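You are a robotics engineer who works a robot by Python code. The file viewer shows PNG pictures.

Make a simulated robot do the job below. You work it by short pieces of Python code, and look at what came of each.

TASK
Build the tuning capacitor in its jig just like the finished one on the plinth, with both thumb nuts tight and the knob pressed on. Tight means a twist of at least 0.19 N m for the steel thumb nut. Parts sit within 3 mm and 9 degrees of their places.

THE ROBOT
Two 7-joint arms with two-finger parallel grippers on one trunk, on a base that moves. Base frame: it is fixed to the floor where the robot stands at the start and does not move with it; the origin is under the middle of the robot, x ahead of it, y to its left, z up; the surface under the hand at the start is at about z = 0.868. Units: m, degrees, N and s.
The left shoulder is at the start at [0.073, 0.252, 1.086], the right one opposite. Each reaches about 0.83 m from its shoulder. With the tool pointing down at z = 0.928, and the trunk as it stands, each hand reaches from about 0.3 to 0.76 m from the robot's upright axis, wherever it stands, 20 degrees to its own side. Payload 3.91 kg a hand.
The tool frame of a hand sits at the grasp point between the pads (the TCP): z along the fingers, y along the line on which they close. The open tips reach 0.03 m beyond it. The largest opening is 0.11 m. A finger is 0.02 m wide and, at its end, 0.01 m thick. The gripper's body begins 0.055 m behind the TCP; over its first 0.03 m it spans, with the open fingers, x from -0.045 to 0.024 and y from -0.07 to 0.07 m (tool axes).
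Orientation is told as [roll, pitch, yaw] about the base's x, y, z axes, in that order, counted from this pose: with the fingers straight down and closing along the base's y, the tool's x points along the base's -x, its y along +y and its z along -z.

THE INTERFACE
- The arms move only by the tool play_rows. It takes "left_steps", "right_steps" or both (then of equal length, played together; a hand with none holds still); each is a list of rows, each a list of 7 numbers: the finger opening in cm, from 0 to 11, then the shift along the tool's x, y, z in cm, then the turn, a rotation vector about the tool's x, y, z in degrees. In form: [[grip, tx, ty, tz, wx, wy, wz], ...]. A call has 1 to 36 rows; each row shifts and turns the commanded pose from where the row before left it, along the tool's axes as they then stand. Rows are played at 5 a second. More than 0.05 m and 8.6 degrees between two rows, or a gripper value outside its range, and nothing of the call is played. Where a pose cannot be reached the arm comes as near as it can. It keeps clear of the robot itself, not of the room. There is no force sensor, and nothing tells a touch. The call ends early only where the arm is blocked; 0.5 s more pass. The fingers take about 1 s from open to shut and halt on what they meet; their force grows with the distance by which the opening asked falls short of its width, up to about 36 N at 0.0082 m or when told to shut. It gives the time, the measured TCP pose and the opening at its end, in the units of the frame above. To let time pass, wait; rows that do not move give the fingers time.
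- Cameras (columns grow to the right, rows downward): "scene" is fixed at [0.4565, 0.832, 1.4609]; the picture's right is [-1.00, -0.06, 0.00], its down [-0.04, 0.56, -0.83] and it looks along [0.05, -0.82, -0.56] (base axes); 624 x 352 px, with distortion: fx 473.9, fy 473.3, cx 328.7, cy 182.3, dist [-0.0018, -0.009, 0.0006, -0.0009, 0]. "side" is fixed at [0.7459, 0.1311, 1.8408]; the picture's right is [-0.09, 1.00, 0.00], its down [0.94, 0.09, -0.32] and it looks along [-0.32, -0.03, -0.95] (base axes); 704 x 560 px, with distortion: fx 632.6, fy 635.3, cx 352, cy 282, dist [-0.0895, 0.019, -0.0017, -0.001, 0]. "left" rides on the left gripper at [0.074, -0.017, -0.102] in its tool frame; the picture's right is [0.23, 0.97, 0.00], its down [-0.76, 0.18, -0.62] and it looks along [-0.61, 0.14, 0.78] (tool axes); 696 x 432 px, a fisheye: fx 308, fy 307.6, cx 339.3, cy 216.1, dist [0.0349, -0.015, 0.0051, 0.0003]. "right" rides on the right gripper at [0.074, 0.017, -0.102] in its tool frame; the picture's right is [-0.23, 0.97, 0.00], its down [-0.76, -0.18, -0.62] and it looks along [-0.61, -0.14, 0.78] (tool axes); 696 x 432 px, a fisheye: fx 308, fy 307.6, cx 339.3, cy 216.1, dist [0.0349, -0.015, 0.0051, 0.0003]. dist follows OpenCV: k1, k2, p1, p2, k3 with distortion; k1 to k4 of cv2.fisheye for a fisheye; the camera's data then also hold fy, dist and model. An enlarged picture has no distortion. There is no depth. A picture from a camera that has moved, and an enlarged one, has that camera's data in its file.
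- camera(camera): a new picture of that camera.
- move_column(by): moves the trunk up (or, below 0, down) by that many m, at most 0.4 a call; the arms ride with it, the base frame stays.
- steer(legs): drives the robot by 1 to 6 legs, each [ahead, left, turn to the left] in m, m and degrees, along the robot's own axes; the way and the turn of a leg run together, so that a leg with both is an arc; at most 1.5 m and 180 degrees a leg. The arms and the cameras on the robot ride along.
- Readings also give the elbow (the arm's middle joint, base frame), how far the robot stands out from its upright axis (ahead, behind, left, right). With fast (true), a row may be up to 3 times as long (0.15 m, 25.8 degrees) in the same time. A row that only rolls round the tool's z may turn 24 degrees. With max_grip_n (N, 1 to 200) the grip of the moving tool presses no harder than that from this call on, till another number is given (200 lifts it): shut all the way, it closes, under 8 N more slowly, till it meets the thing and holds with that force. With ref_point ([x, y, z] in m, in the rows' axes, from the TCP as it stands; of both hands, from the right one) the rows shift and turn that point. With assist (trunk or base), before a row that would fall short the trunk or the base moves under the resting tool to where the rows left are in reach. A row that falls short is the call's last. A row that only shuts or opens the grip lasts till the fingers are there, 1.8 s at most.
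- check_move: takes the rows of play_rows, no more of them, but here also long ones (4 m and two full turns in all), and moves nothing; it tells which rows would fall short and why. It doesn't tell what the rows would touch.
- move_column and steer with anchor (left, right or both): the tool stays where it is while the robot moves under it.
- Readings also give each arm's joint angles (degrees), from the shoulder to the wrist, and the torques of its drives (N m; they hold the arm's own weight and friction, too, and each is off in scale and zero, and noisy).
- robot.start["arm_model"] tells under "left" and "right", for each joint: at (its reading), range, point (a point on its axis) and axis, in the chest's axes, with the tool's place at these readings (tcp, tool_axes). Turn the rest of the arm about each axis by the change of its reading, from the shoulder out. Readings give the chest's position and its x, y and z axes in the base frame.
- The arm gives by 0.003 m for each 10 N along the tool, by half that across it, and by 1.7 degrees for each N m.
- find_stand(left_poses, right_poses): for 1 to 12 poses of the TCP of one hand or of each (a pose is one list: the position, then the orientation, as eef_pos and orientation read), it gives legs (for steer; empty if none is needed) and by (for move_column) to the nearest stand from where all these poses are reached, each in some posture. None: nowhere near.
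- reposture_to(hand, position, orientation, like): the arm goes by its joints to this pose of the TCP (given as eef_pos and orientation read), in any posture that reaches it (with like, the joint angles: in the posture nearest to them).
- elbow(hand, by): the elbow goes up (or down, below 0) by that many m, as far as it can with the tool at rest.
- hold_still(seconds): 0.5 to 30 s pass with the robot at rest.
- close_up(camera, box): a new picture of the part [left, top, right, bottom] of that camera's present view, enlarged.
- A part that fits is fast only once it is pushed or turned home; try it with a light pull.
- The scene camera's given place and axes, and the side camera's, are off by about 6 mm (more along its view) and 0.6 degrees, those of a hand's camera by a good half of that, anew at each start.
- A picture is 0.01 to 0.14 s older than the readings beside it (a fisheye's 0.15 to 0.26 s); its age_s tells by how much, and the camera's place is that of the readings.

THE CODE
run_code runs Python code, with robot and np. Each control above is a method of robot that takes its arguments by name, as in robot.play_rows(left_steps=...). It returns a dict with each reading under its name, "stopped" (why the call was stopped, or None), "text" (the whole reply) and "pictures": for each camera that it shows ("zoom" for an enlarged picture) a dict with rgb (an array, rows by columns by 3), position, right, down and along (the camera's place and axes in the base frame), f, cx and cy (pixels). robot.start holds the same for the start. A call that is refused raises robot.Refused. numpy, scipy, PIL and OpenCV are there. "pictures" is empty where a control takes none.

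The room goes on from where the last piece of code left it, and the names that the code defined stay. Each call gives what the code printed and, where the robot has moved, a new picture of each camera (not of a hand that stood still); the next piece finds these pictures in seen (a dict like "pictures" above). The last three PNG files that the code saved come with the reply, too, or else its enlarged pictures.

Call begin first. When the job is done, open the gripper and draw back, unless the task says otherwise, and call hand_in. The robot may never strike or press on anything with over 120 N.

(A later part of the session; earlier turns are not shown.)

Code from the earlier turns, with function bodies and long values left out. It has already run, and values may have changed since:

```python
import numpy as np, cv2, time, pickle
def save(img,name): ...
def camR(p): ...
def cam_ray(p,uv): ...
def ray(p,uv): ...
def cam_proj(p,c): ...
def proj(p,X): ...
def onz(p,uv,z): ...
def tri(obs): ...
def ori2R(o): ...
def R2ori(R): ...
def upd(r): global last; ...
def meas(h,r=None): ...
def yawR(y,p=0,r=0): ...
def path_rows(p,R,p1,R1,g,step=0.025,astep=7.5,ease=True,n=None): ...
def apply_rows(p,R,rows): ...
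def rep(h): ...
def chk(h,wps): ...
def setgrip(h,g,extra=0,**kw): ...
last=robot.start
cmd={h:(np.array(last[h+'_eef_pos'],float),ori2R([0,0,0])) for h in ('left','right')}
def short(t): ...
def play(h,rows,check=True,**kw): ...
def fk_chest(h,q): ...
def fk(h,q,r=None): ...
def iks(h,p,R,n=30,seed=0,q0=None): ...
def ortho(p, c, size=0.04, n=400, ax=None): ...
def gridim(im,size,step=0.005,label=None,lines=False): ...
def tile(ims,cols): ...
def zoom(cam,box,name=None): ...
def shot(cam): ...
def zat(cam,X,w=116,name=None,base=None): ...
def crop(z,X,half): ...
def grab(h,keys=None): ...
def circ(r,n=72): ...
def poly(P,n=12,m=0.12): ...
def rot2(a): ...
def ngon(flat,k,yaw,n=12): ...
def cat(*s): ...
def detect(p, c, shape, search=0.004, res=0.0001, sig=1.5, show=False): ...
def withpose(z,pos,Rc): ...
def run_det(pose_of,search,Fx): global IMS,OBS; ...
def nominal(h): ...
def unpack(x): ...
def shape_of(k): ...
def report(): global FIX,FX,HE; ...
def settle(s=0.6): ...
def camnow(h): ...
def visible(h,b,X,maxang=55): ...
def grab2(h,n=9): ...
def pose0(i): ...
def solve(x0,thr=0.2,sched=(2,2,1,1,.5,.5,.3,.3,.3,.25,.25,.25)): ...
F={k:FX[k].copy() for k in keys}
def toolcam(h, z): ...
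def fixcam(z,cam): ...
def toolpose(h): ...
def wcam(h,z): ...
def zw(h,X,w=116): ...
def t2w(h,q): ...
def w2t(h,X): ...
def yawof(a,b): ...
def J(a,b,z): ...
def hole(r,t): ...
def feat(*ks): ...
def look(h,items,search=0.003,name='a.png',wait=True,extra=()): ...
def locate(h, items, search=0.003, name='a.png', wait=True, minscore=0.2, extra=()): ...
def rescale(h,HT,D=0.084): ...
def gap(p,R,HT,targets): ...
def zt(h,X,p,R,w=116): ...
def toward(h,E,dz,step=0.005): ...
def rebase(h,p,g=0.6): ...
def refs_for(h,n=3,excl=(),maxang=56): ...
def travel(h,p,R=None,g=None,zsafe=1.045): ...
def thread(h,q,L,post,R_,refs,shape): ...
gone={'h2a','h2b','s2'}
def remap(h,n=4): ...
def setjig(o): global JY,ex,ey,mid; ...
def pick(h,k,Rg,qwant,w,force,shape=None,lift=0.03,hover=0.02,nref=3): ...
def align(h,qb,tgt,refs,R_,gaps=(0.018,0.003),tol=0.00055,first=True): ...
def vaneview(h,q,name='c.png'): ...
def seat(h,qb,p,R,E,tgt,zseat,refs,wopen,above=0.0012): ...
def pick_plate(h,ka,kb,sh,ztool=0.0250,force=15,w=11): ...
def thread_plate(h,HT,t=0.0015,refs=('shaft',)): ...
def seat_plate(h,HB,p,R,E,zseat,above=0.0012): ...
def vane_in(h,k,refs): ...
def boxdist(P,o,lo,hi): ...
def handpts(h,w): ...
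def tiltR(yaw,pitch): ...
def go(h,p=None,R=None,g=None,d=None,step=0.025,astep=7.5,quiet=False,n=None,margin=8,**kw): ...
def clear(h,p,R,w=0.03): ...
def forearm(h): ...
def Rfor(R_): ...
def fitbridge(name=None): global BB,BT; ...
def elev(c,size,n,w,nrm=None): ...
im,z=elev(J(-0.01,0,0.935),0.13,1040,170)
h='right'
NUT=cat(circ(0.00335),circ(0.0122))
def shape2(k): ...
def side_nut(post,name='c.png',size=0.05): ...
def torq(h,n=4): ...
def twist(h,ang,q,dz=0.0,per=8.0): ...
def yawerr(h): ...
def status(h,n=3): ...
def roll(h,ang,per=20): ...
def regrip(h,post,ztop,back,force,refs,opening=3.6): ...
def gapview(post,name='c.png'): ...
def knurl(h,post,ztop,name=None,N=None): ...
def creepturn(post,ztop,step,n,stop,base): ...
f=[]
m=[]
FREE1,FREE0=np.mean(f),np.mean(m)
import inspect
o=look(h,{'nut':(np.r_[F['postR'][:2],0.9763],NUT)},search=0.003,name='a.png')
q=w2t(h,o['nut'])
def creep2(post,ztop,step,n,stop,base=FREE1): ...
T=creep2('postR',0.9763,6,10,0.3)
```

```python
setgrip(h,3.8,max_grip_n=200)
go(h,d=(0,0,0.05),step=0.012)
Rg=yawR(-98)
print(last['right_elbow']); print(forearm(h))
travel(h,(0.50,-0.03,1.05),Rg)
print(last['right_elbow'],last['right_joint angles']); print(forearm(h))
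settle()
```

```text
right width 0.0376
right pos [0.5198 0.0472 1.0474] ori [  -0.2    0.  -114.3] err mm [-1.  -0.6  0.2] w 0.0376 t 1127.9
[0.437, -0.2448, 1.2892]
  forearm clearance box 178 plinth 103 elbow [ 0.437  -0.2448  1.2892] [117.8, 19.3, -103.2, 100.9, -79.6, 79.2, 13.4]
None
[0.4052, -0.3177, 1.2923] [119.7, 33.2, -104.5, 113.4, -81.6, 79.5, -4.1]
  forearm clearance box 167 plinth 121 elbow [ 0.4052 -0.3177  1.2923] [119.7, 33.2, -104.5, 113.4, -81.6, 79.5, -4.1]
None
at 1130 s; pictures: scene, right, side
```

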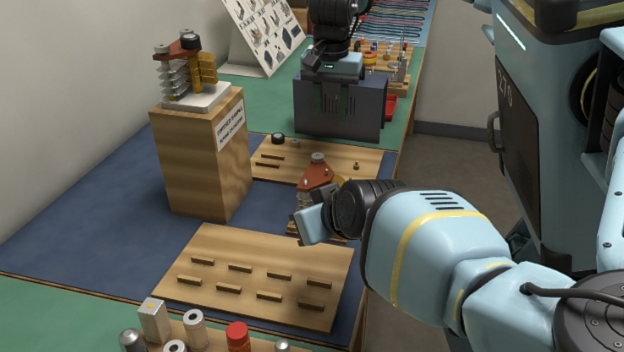

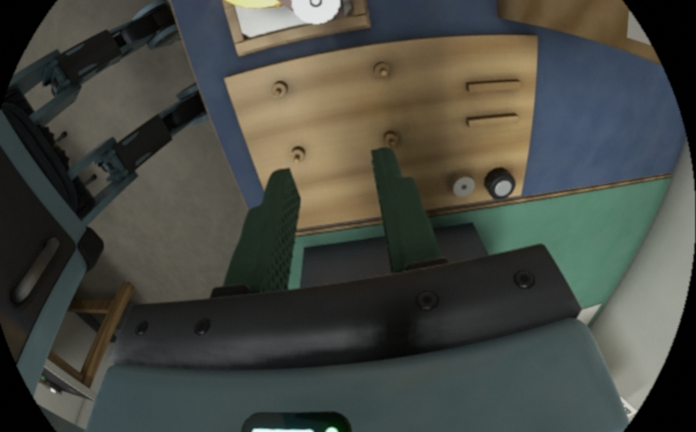

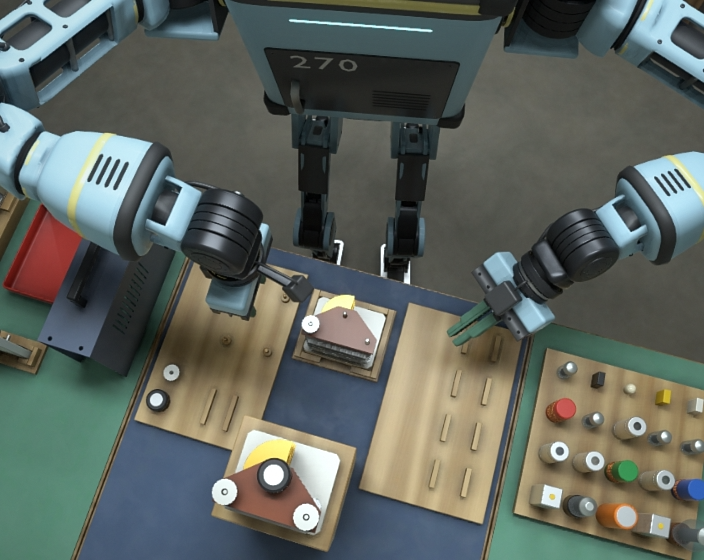

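```python
travel(h,(F['n2'][0],F['n2'][1],1.045),Rg)
setgrip(h,3.2,max_grip_n=200)
print(forearm(h))
go(h,F['n2']+[0,0,0.021+0.035],step=0.02); forearm(h); settle()
print(refs_for(h,3,excl=('n2',)), shape2('knob'), NUT)
o=look(h,{'n2':(F['n2'],NUT),'knob':(F['knob'],shape2('knob'))},search=0.004,name='a.png'); print(o, w2t(h,o['n2'])*1000, w2t(h,o['knob'])*1000)
z=zw(h,(F['n2']+F['knob'])/2,0.12); save(z['rgb'],'b.png')
```

```text
[ 0.0027,  0.0019],
       [ 0.0026,  0.0022],
       [ 0.0024,  0.0024],
       [ 0.0022,  0.0026],
       [ 0.0019,  0.0027],
       [ 0.0017,  0.0029],
       [ 0.0014,  0.003 ],
       [ 0.0011,  0.0031],
       [ 0.0009,  0.0032],
       [ 0.0006,  0.0033],
       [ 0.0003,  0.0033],
       [ 0.    ,  0.0034],
       [-0.0003,  0.0033],
       [-0.0006,  0.0033],
       [-0.0009,  0.0032],
       [-0.0011,  0.0031],
       [-0.0014,  0.003 ],
       [-0.0017,  0.0029],
       [-0.0019,  0.0027],
       [-0.0022,  0.0026],
       [-0.0024,  0.0024],
       [-0.0026,  0.0022],
       [-0.0027,  0.0019],
       [-0.0029,  0.0017],
       [-0.003 ,  0.0014],
       [-0.0031,  0.0011],
       [-0.0032,  0.0009],
       [-0.0033,  0.0006],
       [-0.0033,  0.0003],
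       [-0.0034,  0.    ],
       [-0.0033, -0.0003],
       [-0.0033, -0.0006],
       [-0.0032, -0.0009],
       [-0.0031, -0.0011],
       [-0.003 , -0.0014],
       [-0.0029, -0.0017],
       [-0.0027, -0.0019],
       [-0.0026, -0.0022],
       [-0.0024, -0.0024],
       [-0.0022, -0.0026],
       [-0.0019, -0.0027],
       [-0.0017, -0.0029],
       [-0.0014, -0.003 ],
       [-0.0011, -0.0031],
       [-0.0009, -0.0032],
       [-0.0006, -0.0033],
       [-0.0003, -0.0033],
       [-0.    , -0.0034],
       [ 0.0003, -0.0033],
       [ 0.0006, -0.0033],
       [ 0.0009, -0.0032],
       [ 0.0011, -0.0031],
       [ 0.0014, -0.003 ],
       [ 0.0017, -0.0029],
       [ 0.0019, -0.0027],
       [ 0.0022, -0.0026],
       [ 0.0024, -0.0024],
       [ 0.0026, -0.0022],
       [ 0.0027, -0.0019],
       [ 0.0029, -0.0017],
       [ 0.003 , -0.0014],
       [ 0.0031, -0.0011],
       [ 0.0032, -0.0009],
       [ 0.0033, -0.0006],
       [ 0.0033, -0.0003],
       [ 0.0122,  0.    ],
       [ 0.0122,  0.0011],
       [ 0.012 ,  0.0021],
       [ 0.0118,  0.0032],
       [ 0.0115,  0.0042],
       [ 0.0111,  0.0052],
       [ 0.0106,  0.0061],
       [ 0.01  ,  0.007 ],
       [ 0.0093,  0.0078],
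       [ 0.0086,  0.0086],
       [ 0.0078,  0.0093],
       [ 0.007 ,  0.01  ],
       [ 0.0061,  0.0106],
       [ 0.0052,  0.0111],
       [ 0.0042,  0.0115],
       [ 0.0032,  0.0118],
       [ 0.0021,  0.012 ],
       [ 0.0011,  0.0122],
       [ 0.    ,  0.0122],
       [-0.0011,  0.0122],
       [-0.0021,  0.012 ],
       [-0.0032,  0.0118],
       [-0.0042,  0.0115],
       [-0.0052,  0.0111],
       [-0.0061,  0.0106],
       [-0.007 ,  0.01  ],
       [-0.0078,  0.0093],
       [-0.0086,  0.0086],
       [-0.0093,  0.0078],
       [-0.01  ,  0.007 ],
       [-0.0106,  0.0061],
       [-0.0111,  0.0052],
       [-0.0115,  0.0042],
       [-0.0118,  0.0032],
       [-0.012 ,  0.0021],
       [-0.0122,  0.0011],
       [-0.0122,  0.    ],
       [-0.0122, -0.0011],
       [-0.012 , -0.0021],
       [-0.0118, -0.0032],
       [-0.0115, -0.0042],
       [-0.0111, -0.0052],
       [-0.0106, -0.0061],
       [-0.01  , -0.007 ],
       [-0.0093, -0.0078],
       [-0.0086, -0.0086],
       [-0.0078, -0.0093],
       [-0.007 , -0.01  ],
       [-0.0061, -0.0106],
       [-0.0052, -0.0111],
       [-0.0042, -0.0115],
       [-0.0032, -0.0118],
       [-0.0021, -0.012 ],
       [-0.0011, -0.0122],
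       [-0.    , -0.0122],
       [ 0.0011, -0.0122],
       [ 0.0021, -0.012 ],
       [ 0.0032, -0.0118],
       [ 0.0042, -0.0115],
       [ 0.0052, -0.0111],
       [ 0.0061, -0.0106],
       [ 0.007 , -0.01  ],
       [ 0.0078, -0.0093],
       [ 0.0086, -0.0086],
       [ 0.0093, -0.0078],
       [ 0.01  , -0.007 ],
       [ 0.0106, -0.0061],
       [ 0.0111, -0.0052],
       [ 0.0115, -0.0042],
       [ 0.0118, -0.0032],
       [ 0.012 , -0.0021],
       [ 0.0122, -0.0011]]), array([[ 1.    ,  0.    ],
       [ 0.9962,  0.0872],
       [ 0.9848,  0.1736],
       [ 0.9659,  0.2588],
       [ 0.9397,  0.342 ],
       [ 0.9063,  0.4226],
       [ 0.866 ,  0.5   ],
       [ 0.8192,  0.5736],
       [ 0.766 ,  0.6428],
       [ 0.7071,  0.7071],
       [ 0.6428,  0.766 ],
       [ 0.5736,  0.8192],
       [ 0.5   ,  0.866 ],
       [ 0.4226,  0.9063],
       [ 0.342 ,  0.9397],
       [ 0.2588,  0.9659],
       [ 0.1736,  0.9848],
       [ 0.0872,  0.9962],
       [ 0.    ,  1.    ],
       [-0.0872,  0.9962],
       [-0.1736,  0.9848],
       [-0.2588,  0.9659],
       [-0.342 ,  0.9397],
       [-0.4226,  0.9063],
       [-0.5   ,  0.866 ],
       [-0.5736,  0.8192],
       [-0.6428,  0.766 ],
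       [-0.7071,  0.7071],
       [-0.766 ,  0.6428],
       [-0.8192,  0.5736],
       [-0.866 ,  0.5   ],
       [-0.9063,  0.4226],
       [-0.9397,  0.342 ],
       [-0.9659,  0.2588],
       [-0.9848,  0.1736],
       [-0.9962,  0.0872],
       [-1.    ,  0.    ],
       [-0.9962, -0.0872],
       [-0.9848, -0.1736],
       [-0.9659, -0.2588],
       [-0.9397, -0.342 ],
       [-0.9063, -0.4226],
       [-0.866 , -0.5   ],
       [-0.8192, -0.5736],
       [-0.766 , -0.6428],
       [-0.7071, -0.7071],
       [-0.6428, -0.766 ],
       [-0.5736, -0.8192],
       [-0.5   , -0.866 ],
       [-0.4226, -0.9063],
       [-0.342 , -0.9397],
       [-0.2588, -0.9659],
       [-0.1736, -0.9848],
       [-0.0872, -0.9962],
       [-0.    , -1.    ],
       [ 0.0872, -0.9962],
       [ 0.1736, -0.9848],
       [ 0.2588, -0.9659],
       [ 0.342 , -0.9397],
       [ 0.4226, -0.9063],
       [ 0.5   , -0.866 ],
       [ 0.5736, -0.8192],
       [ 0.6428, -0.766 ],
       [ 0.7071, -0.7071],
       [ 0.766 , -0.6428],
       [ 0.8192, -0.5736],
       [ 0.866 , -0.5   ],
       [ 0.9063, -0.4226],
       [ 0.9397, -0.342 ],
       [ 0.9659, -0.2588],
       [ 0.9848, -0.1736],
       [ 0.9962, -0.0872],
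       [ 1.    ,  0.    ],
       [ 0.9962,  0.0872],
       [ 0.9848,  0.1736],
       [ 0.9659,  0.2588],
       [ 0.9397,  0.342 ],
       [ 0.9063,  0.4226],
       [ 0.866 ,  0.5   ],
       [ 0.8192,  0.5736],
       [ 0.766 ,  0.6428],
       [ 0.7071,  0.7071],
       [ 0.6428,  0.766 ],
       [ 0.5736,  0.8192],
       [ 0.5   ,  0.866 ],
       [ 0.4226,  0.9063],
       [ 0.342 ,  0.9397],
       [ 0.2588,  0.9659],
       [ 0.1736,  0.9848],
       [ 0.0872,  0.9962],
       [ 0.    ,  1.    ],
       [-0.0872,  0.9962],
       [-0.1736,  0.9848],
       [-0.2588,  0.9659],
       [-0.342 ,  0.9397],
       [-0.4226,  0.9063],
       [-0.5   ,  0.866 ],
       [-0.5736,  0.8192],
       [-0.6428,  0.766 ],
       [-0.7071,  0.7071],
       [-0.766 ,  0.6428],
       [-0.8192,  0.5736],
       [-0.866 ,  0.5   ],
       [-0.9063,  0.4226],
       [-0.9397,  0.342 ],
       [-0.9659,  0.2588],
       [-0.9848,  0.1736],
       [-0.9962,  0.0872],
       [-1.    ,  0.    ],
       [-0.9962, -0.0872],
       [-0.9848, -0.1736],
       [-0.9659, -0.2588],
       [-0.9397, -0.342 ],
       [-0.9063, -0.4226],
       [-0.866 , -0.5   ],
       [-0.8192, -0.5736],
       [-0.766 , -0.6428],
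       [-0.7071, -0.7071],
       [-0.6428, -0.766 ],
       [-0.5736, -0.8192],
       [-0.5   , -0.866 ],
       [-0.4226, -0.9063],
       [-0.342 , -0.9397],
       [-0.2588, -0.9659],
       [-0.1736, -0.9848],
       [-0.0872, -0.9962],
       [-0.    , -1.    ],
       [ 0.0872, -0.9962],
       [ 0.1736, -0.9848],
       [ 0.2588, -0.9659],
       [ 0.342 , -0.9397],
       [ 0.4226, -0.9063],
       [ 0.5   , -0.866 ],
       [ 0.5736, -0.8192],
       [ 0.6428, -0.766 ],
       [ 0.7071, -0.7071],
       [ 0.766 , -0.6428],
       [ 0.8192, -0.5736],
       [ 0.866 , -0.5   ],
       [ 0.9063, -0.4226],
       [ 0.9397, -0.342 ],
       [ 0.9659, -0.2588],
       [ 0.9848, -0.1736],
       [ 0.9962, -0.0872]]))
  n2 off mm (ex,ey) -0.33 -0.11 score 0.35
  knob off mm (ex,ey) -0.14 -0.33 score 0.66
{'n2': array([ 0.5941, -0.1673,  0.8841]), 'knob': array([ 0.6382, -0.1821,  0.8881])} [-0.1942 -0.3316 55.9997] [-8.6626 45.4008 52.0102]
Traceback (most recent call last):
  File "code100", line 7, in <module>
    z=zw(h,(F['n2']+F['knob'])/2,0.12); save(z['rgb'],'b.png')
Refused: the box must be [left, top, right, bottom]
at 1136 s; pictures: scene, right, side, a.png
```

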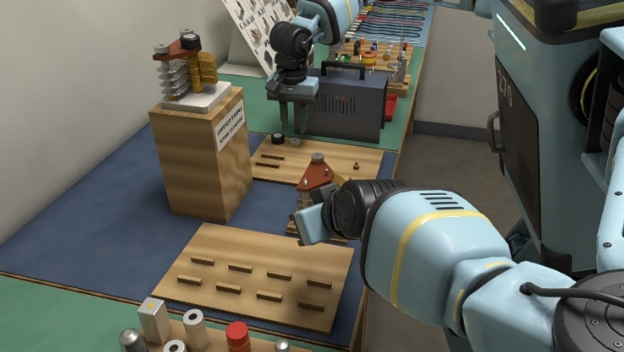

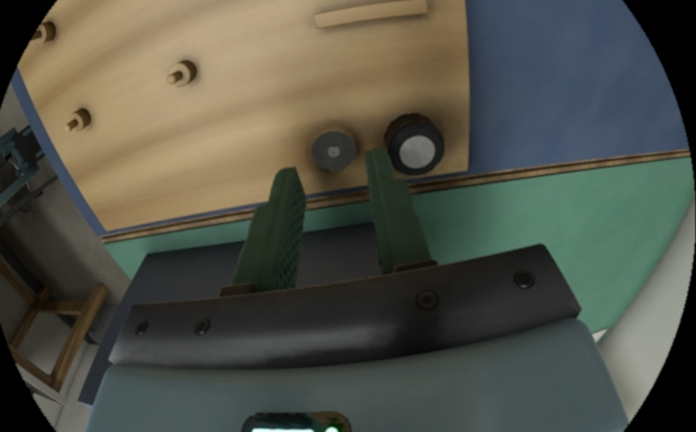

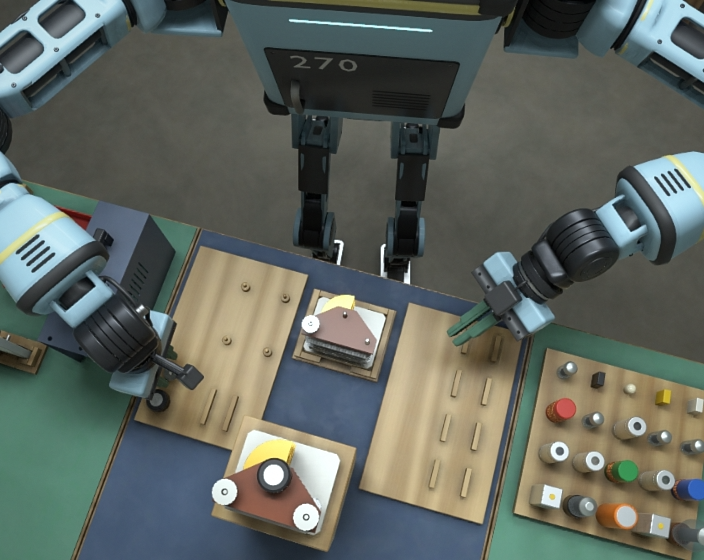

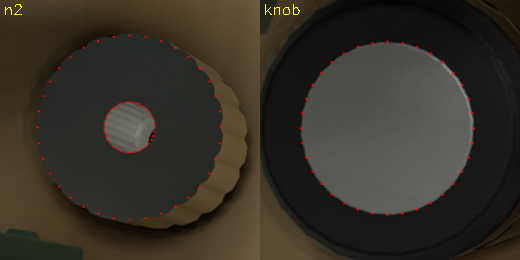

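```python
forearm(h); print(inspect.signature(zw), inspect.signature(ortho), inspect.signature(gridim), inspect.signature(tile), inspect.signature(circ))
z=zw(h,(F['n2']+F['knob'])/2,170); 
im=z['rgb'].copy()
for c,r,dz in [(F['knob'],0.016,-0.002),(F['knob'],0.016,-0.018),(F['n2'],0.0125,0)]:
    th=np.radians(np.arange(0,360,6)); P=c+np.c_[r*np.cos(th),r*np.sin(th),0*th+dz]
    for u,v in proj(z,P): cv2.circle(im,(int(round(u)),int(round(v))),1,(255,0,0),-1)
save(np.clip((im/255.)**0.6*255,0,255).astype(np.uint8),'b.png')
```

```text
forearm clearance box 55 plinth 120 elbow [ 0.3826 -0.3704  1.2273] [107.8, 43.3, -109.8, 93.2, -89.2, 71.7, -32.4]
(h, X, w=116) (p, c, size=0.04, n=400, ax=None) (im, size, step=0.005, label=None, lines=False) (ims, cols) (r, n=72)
at 1136 s; pictures: b.png
```

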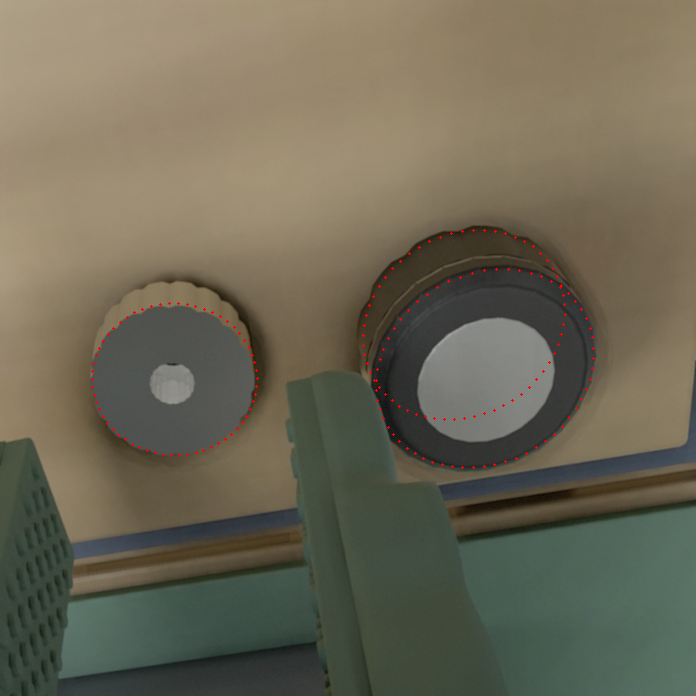

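```python
r=robot.elbow(hand='right',by=0.05); print(r['stopped'],r['right_elbow']); settle(); forearm(h); rep(h)
print(refs_for(h,3,excl=('n2',)))
```

```text
None [0.391, -0.3467, 1.2779]
  forearm clearance box 65 plinth 120 elbow [ 0.3936 -0.3485  1.2766] [120.0, 38.1, -128.6, 93.3, -78.8, 60.4, -33.6]
right pos [ 0.5948 -0.1668  0.9392] ori [ -0.1   0.1 -98.1] err mm [ 0.4  0.5 -0.9] w 0.032 t 1137.6
[]
at 1138 s; pictures: scene, side
```

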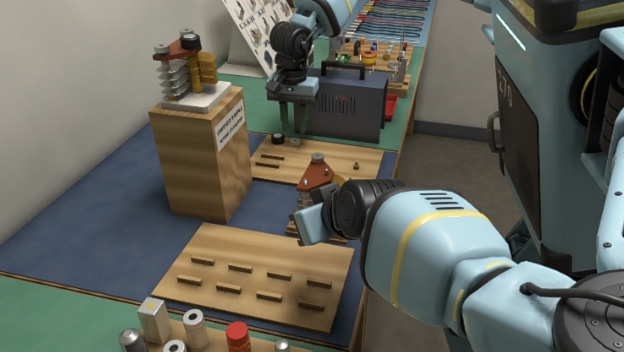

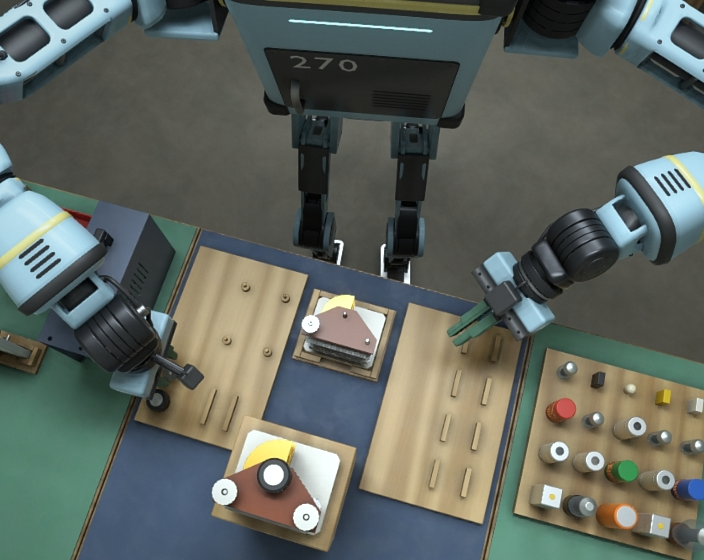

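```python
T=F['n2']-Rg@np.array([0,0,0.021])
go(h,T+[0,0,0.018],Rg,step=0.01,quiet=True); settle()
it={'n2':(F['n2'],NUT),'knob':(F['knob'],shape2('knob'))}
p,R=locate(h,it,search=0.004,minscore=0.25,wait=False,name=None); print((p-cmd[h][0])*1000); rebase(h,p,0.7)
o=look(h,it,name=None); print(w2t(h,o['n2'])*1000,w2t(h,o['knob'])*1000)
go(h,T+[-0.0005,0,0],step=0.005,quiet=True); settle(); forearm(h)
p,R=locate(h,it,minscore=0.25,wait=False,name='a.png'); q=R.T@(F['n2']-p); print('in tool',q*1000); rep(h)
```

```text
true-cmd (ex,ey,z) -0.04 -0.80 -0.33 | res {'n2': 0.12, 'knob': 0.13}
[-0.1846 -0.7748 -0.3305]
  n2 off mm (ex,ey) -0.02 0.32 score 0.37
  knob off mm (ex,ey) 0.07 0.16 score 0.65
[ 0.8034  0.0501 38.7701] [-7.5989 45.6905 34.7807]
  forearm clearance box 38 plinth 116 elbow [ 0.3954 -0.3449  1.2498] [113.7, 38.2, -125.7, 91.2, -83.1, 59.5, -32.9]
  true-cmd (ex,ey,z) 0.00 0.16 -0.48 | res {'n2': 0.08, 'knob': 0.08}
in tool [-0.1235  0.4875 20.5227]
right pos [ 0.5927 -0.1671  0.9049] ori [  0.    0.1 -98.1] err mm [-1.2  0.2 -0.2] w 0.032 t 1141.6
at 1142 s; pictures: scene, right, side, a.png
```

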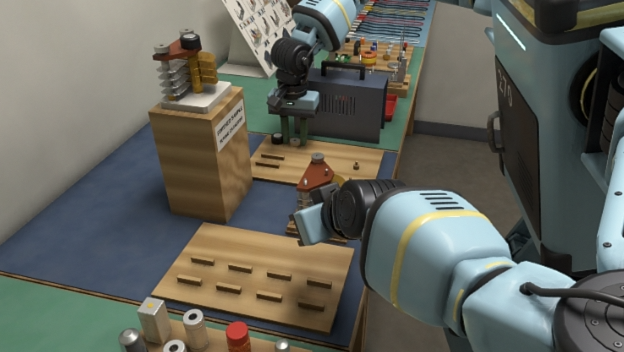

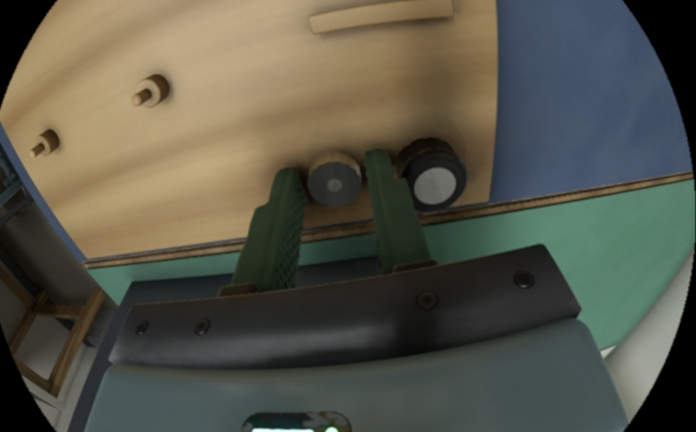

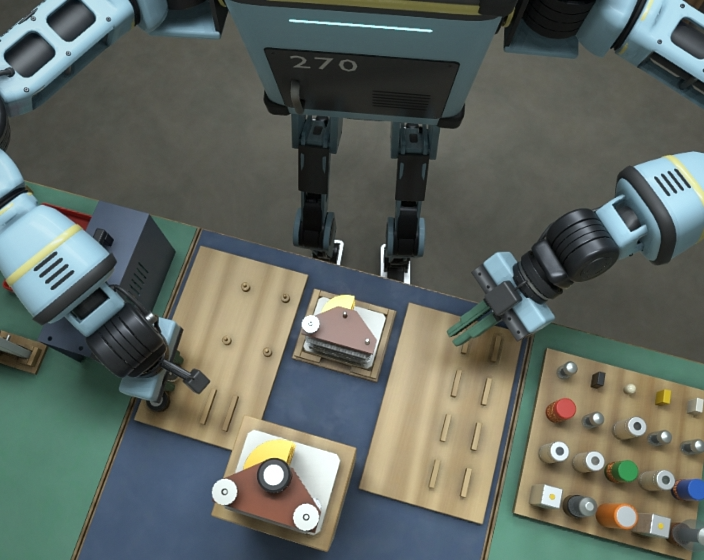

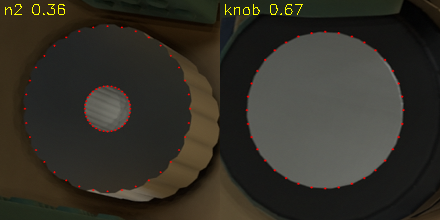

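```python
setgrip(h,0,extra=2,max_grip_n=25); gone.add('n2')
go(h,d=(0,0,0.03),step=0.006,quiet=True)
o=look(h,{'held':(t2w(h,q),NUT)},search=0.002,name='b.png'); q=w2t(h,o['held']); print('held',q*1000,last['right_grip_width'])
travel(h,(0.50,-0.03,1.05),Rg)
forearm(h)
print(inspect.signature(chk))
for hh in ['left']:
    p_,R_=cmd[hh]; print('left cam',p_+R_@np.array([0.074,-0.017,-0.102]),'tips',p_+R_@np.array([0,0,0.03]))
o=look(h,{'held':(t2w(h,q),NUT)},search=0.002,name='b.png'); q=w2t(h,o['held']); print('held',q*1000,last['right_grip_width'])
```

```text
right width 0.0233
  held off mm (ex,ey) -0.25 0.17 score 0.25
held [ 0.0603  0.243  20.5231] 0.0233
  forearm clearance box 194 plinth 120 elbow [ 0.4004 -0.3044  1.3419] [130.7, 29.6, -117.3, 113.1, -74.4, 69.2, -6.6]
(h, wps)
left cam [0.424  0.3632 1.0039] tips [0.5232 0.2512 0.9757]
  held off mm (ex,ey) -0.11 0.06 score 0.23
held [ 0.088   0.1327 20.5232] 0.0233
at 1150 s; pictures: scene, right, side, b.png
```

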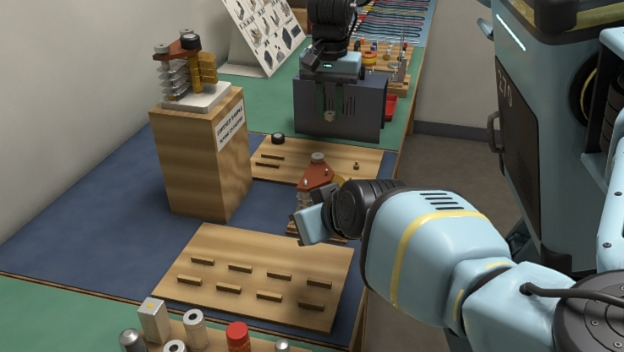

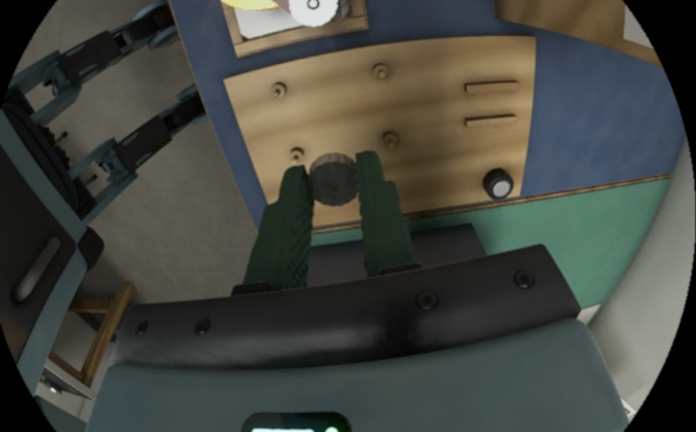

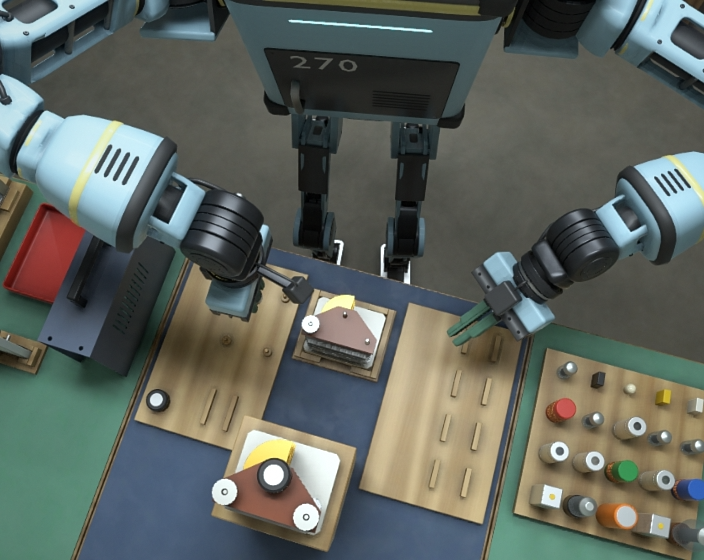

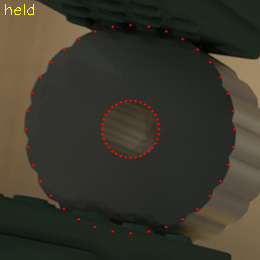

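```python
go(h,(0.50,0.03,1.05),yawR(-20),quiet=True)
go(h,(F['postL'][0]+0.012,F['postL'][1]+0.016,1.045),yawR(40))
print(last['right_joint angles']); forearm(h); settle()
o=look(h,{**feat('postL','shaft'),'nutR':(np.r_[F['postR'][:2],0.9762],NUT)},search=0.004,name='a.png'); print(o)
print({k:np.round((o[k]-F[k if k!='nutR' else 'postR'])*1000,2) for k in o})
```

```text
right pos [0.55   0.1465 1.0466] ori [ 0.1  0.  39.7] err mm [2.1 0.3 1.6] w 0.0233 t 1155.5
[115.4, 1.5, -101.7, 79.8, -77.8, 80.8, -143.6]
  forearm clearance box 190 plinth 92 elbow [ 0.4498 -0.1422  1.2765] [115.4, 1.5, -101.7, 79.8, -77.8, 80.8, -143.6]
  postL off mm (ex,ey) -0.81 -0.55 score 0.31
  shaft off mm (ex,ey) -2.40 0.83 score 0.25
  nutR off mm (ex,ey) -1.62 0.13 score 0.45
{'postL': array([0.535 , 0.1298, 0.9765]), 'shaft': array([0.4974, 0.0956, 0.9753]), 'nutR': array([0.5189, 0.0481, 0.9762])}
{'postL': array([-0.9, -0.4,  0. ]), 'shaft': array([-2.21,  1.26,  0.  ]), 'nutR': array([-1.57,  0.43, -0.29])}
at 1157 s; pictures: scene, right, side, a.png
```

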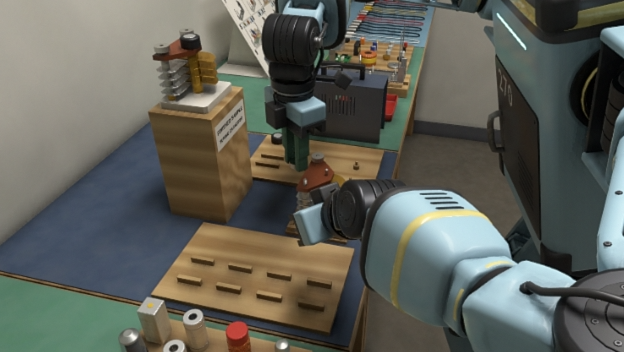

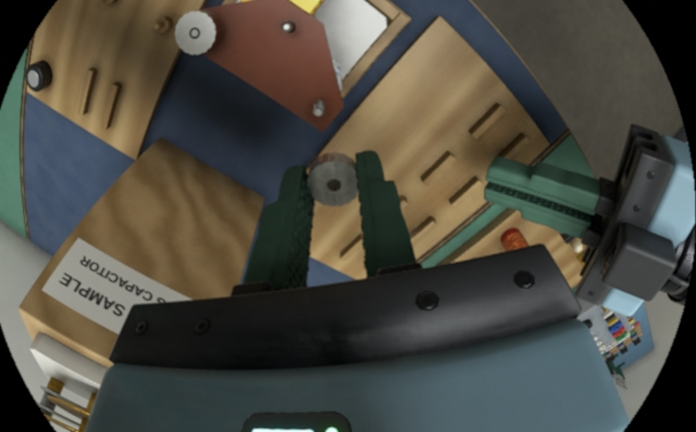

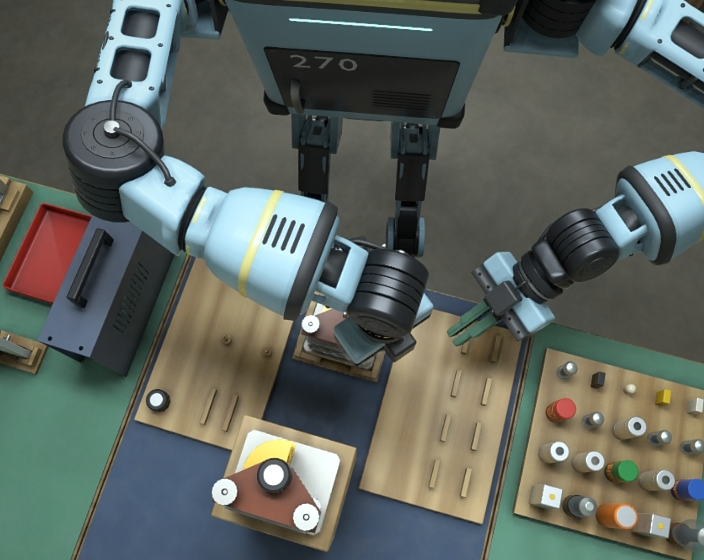

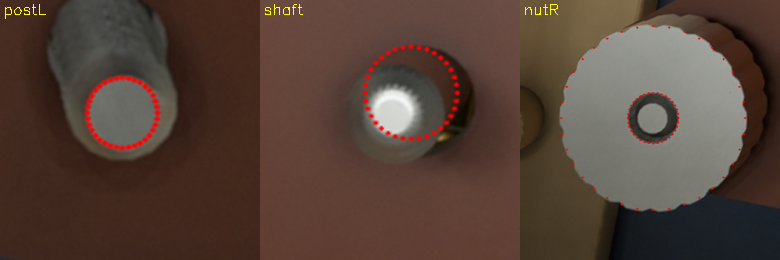

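```python
for k in ['postL','shaft','shaftTop']:
    try: print(k,np.unique(np.round(np.linalg.norm(shape2(k)[0],axis=1),4)))
    except Exception as e: print(k,e)
F['nutR']=np.r_[F['postR'][:2],0.9762]
qb=q+[0,0,0.014]; Rs=yawR(45)
go(h,F['postL']+[0.004,0.006,0.018]-Rs@qb,Rs,step=0.012); settle(); print(last['right_joint angles'])
o=look(h,{**feat('postL','shaftTop'),'nutR':(F['nutR'],NUT)},search=0.003,name='a.png')
print({k:np.round((o[k]-F[k])*1000,2) for k in o})
```

```text
postL [0.0018 0.0019]
shaft [0.0027 0.0028]
shaftTop [0.004  0.0064 0.0065]
right pos [0.5392 0.1366 1.0299] ori [ 0.  -0.1 44.7] err mm [-0.9  0.4  0.9] w 0.0233 t 1157.6
[115.2, 3.4, -103.4, 84.0, -78.7, 78.5, -146.3]
  postL off mm (ex,ey) 1.22 -0.70 score 0.28
  shaftTop off mm (ex,ey) -0.50 -1.15 score 0.13
  nutR off mm (ex,ey) 0.27 -0.56 score 0.44
{'postL': array([ 1.07, -0.91,  0.  ]), 'shaftTop': array([-0.7 , -1.04,  0.  ]), 'nutR': array([ 0.16, -0.6 ,  0.  ])}
at 1159 s; pictures: scene, right, side, a.png
```

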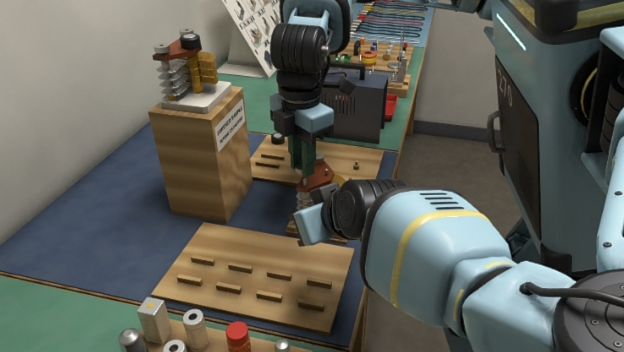

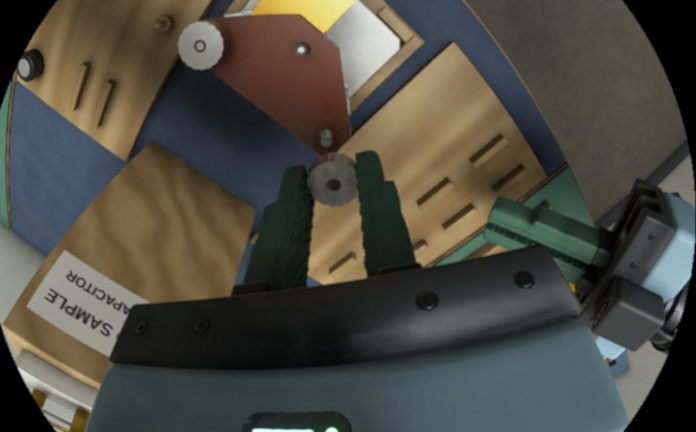

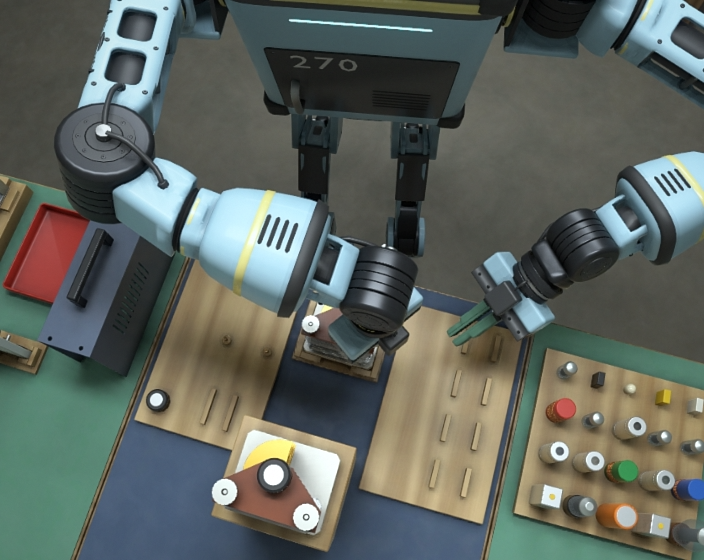

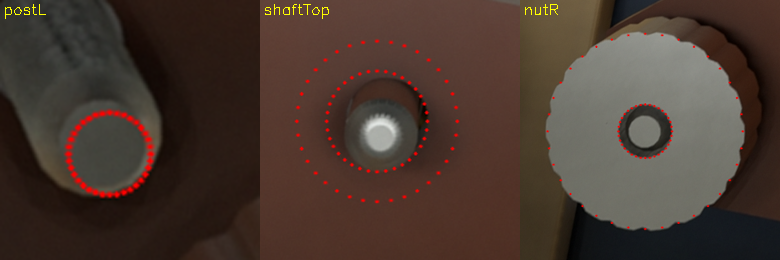

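```python
p,R=locate(h,{**feat('postL'),'nutR':(F['nutR'],NUT)},minscore=0.18,wait=False,name=None)
print(R2ori(R),R2ori(meas(h)[1]))
rebase(h,p,1.0)
o=look(h,{**feat('postL','shaft'),'nutR':(F['nutR'],NUT),'tip':(F['shaftTop'],circ(0.0011))},search=0.0012,name='a.png')
print({k:np.round((o[k]-F.get(k,F['shaftTop']))*1000,2) for k in o})
z=zw(h,F['shaftTop'],60); save(z['rgb'],'b.png')
```

```text
true-cmd (ex,ey,z) -0.94 0.68 0.28 | res {'postL': 0.37, 'nutR': 0.34}
[-0.0153 -0.0691 44.8181] [ 0.  -0.1 44.7]
  postL off mm (ex,ey) 0.41 0.12 score 0.28
  shaft off mm (ex,ey) -0.05 0.19 score 0.26
  nutR off mm (ex,ey) -0.57 0.05 score 0.43
  tip off mm (ex,ey) -0.04 0.07 score 0.31
{'postL': array([0.42, 0.05, 0.  ]), 'shaft': array([-0.01,  0.2 ,  0.  ]), 'nutR': array([-0.55,  0.16,  0.  ]), 'tip': array([-0.03,  0.08,  0.  ])}
at 1159 s; pictures: scene, side, a.png, b.png
```

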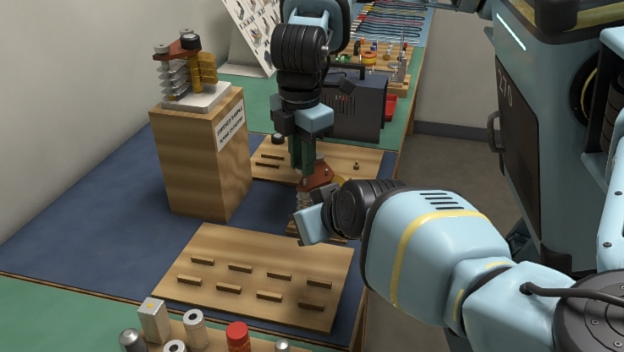

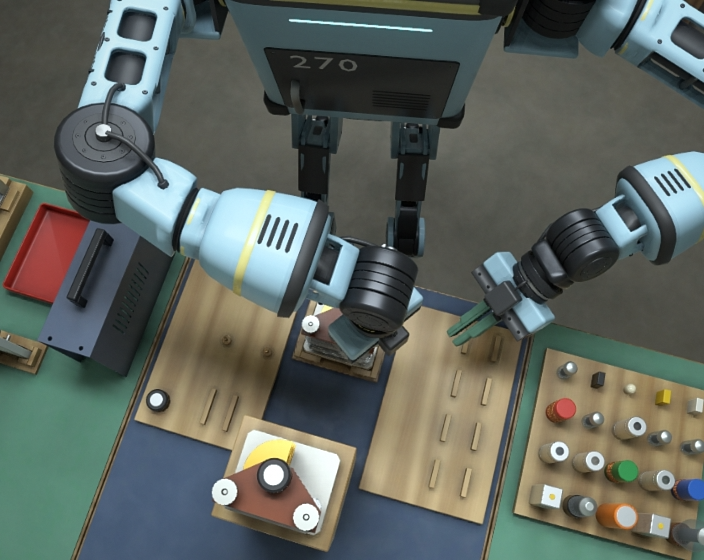

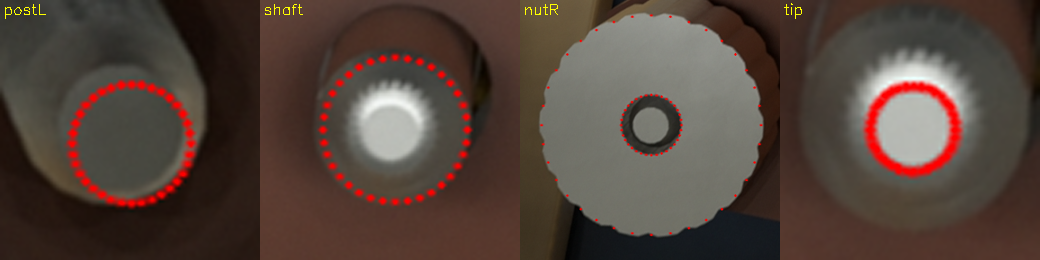

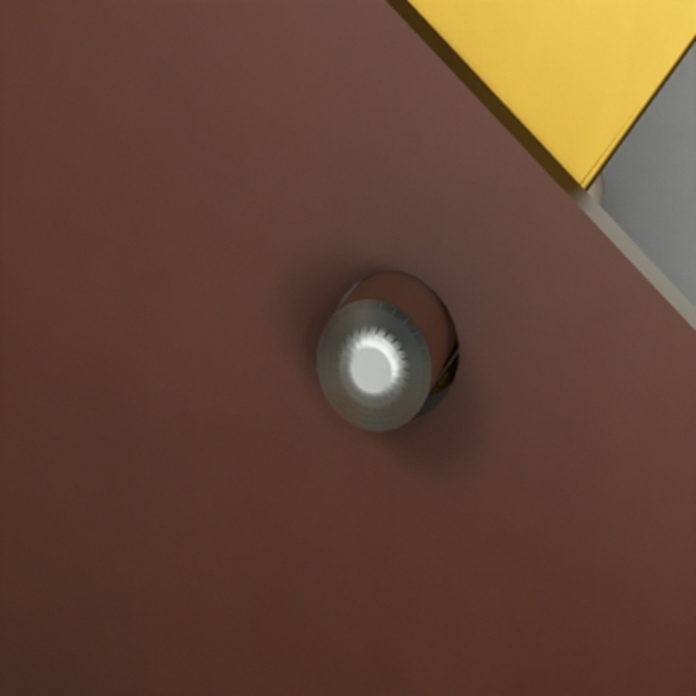

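```python
F['postL']=o['postL']+[-0.0002,0,0]; F['nutR']=o['nutR'].copy(); F['tip']=o['tip'].copy(); F['shaft']=o['shaft'].copy()
def RF(): return {'nutR':(F['nutR'],NUT),'tip':(F['tip'],circ(0.0011))}
def align2(qb,tgt,items,gap_=0.003,tol=0.0005):
    p,R=locate(h,items(),search=0.002,minscore=0.18); E=gap(p,R,[qb],[tgt])
    toward(h,[E[0]*0.9],E[0][2]+gap_,0.005)
    for it in range(4):
        p,R=locate(h,items(),search=0.002,minscore=0.18); E=gap(p,R,[qb],[tgt])
        if np.hypot(*E[0][:2])<tol or it==3: break
        toward(h,[E[0]*0.6],-0.0003)
    return p,R,E
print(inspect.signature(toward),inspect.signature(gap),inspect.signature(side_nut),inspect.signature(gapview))
p,R,E=align2(qb,F['postL'],RF)
status(h)
```

```text
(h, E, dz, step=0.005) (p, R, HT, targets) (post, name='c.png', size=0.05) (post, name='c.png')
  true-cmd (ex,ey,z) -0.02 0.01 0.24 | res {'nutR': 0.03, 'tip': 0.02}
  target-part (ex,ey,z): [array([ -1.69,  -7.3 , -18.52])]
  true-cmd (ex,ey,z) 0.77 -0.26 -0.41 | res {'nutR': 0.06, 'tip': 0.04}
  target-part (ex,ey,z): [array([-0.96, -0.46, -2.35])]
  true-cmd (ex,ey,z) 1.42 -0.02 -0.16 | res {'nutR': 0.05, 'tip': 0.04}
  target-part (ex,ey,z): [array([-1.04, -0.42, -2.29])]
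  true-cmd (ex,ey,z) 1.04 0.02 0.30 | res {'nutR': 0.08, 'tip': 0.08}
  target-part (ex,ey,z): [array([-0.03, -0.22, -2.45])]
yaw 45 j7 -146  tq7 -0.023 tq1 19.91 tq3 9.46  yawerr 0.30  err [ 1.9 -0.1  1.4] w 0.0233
at 1165 s; pictures: scene, right, side, a.png
```

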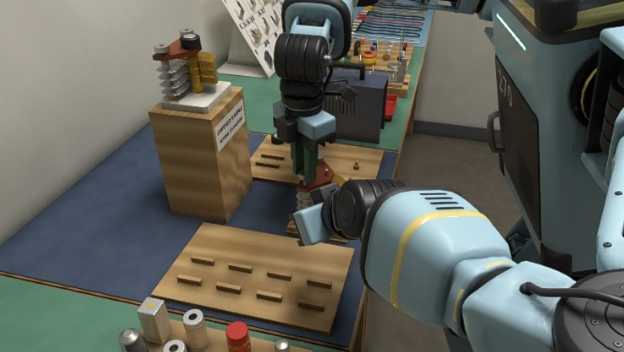

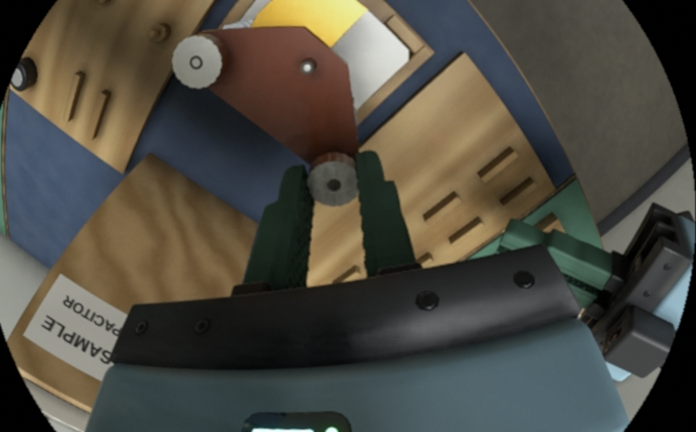

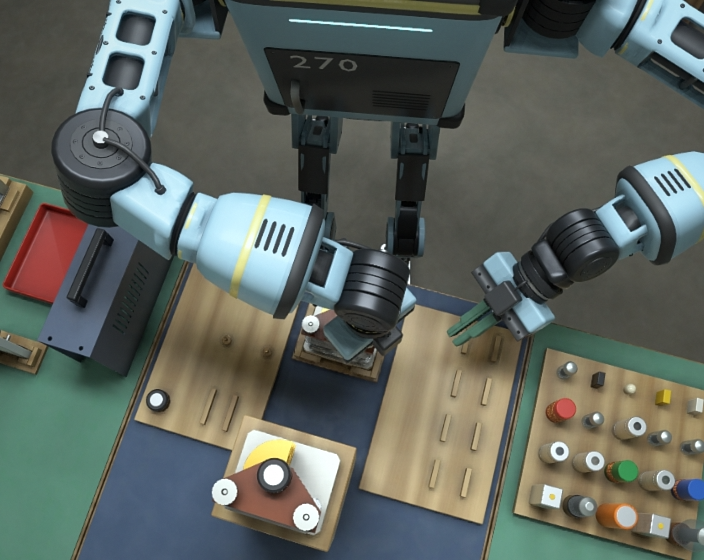

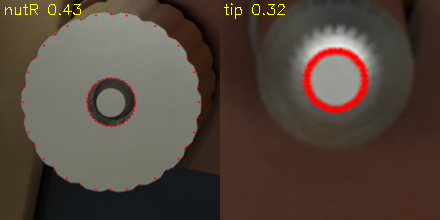

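```python
t0=torq(h,3)[0]
for dz in [-0.006,-0.004,-0.003,-0.001]:
    go(h,d=(0,0,dz),step=0.002,quiet=True)
    p,R=locate(h,RF(),search=0.002,minscore=0.18); E=gap(p,R,[qb],[F['postL']]); t=status(h)
    if t0-t[0]>1.5: print('contact'); break
o=look(h,{'held':(t2w(h,q),NUT)},search=0.002,name='b.png'); print(w2t(h,o['held'])*1000)
side_nut('postL')
```

```text
true-cmd (ex,ey,z) 1.22 -0.43 -0.61 | res {'nutR': 0.04, 'tip': 0.04}
  target-part (ex,ey,z): [array([-0.21,  0.24,  4.45])]
yaw 45 j7 -146  tq7 -0.027 tq1 20.23 tq3 9.28  yawerr 0.30  err [ 2.  -0.1 -0.7] w 0.0233
  true-cmd (ex,ey,z) 1.22 -0.53 -0.86 | res {'nutR': 0.03, 'tip': 0.03}
  target-part (ex,ey,z): [array([-0.21,  0.34,  8.7 ])]
yaw 45 j7 -146  tq7 -0.003 tq1 20.32 tq3 9.22  yawerr 0.30  err [ 1.8 -0.4 -1.3] w 0.0233
  true-cmd (ex,ey,z) 0.93 -0.64 0.81 | res {'nutR': 0.07, 'tip': 0.03}
  target-part (ex,ey,z): [array([ 0.08,  0.46, 10.03])]
yaw 45 j7 -145  tq7 -0.053 tq1 18.93 tq3 8.68  yawerr 0.30  err [ 1.3 -0.3  0.7] w 0.0233
  true-cmd (ex,ey,z) 1.01 -0.67 1.74 | res {'nutR': 0.12, 'tip': 0.07}
  target-part (ex,ey,z): [array([ 0.05,  0.46, 10.11])]
yaw 45 j7 -146  tq7 -0.030 tq1 17.53 tq3 7.40  yawerr 0.30  err [ 1.4 -0.3  1.7] w 0.0233
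contact
  held off mm (ex,ey) -0.11 0.03 score 0.33
[ 0.1279  0.2434 20.5234]
at 1179 s; pictures: scene, right, side, a.png, b.png, c.png
```

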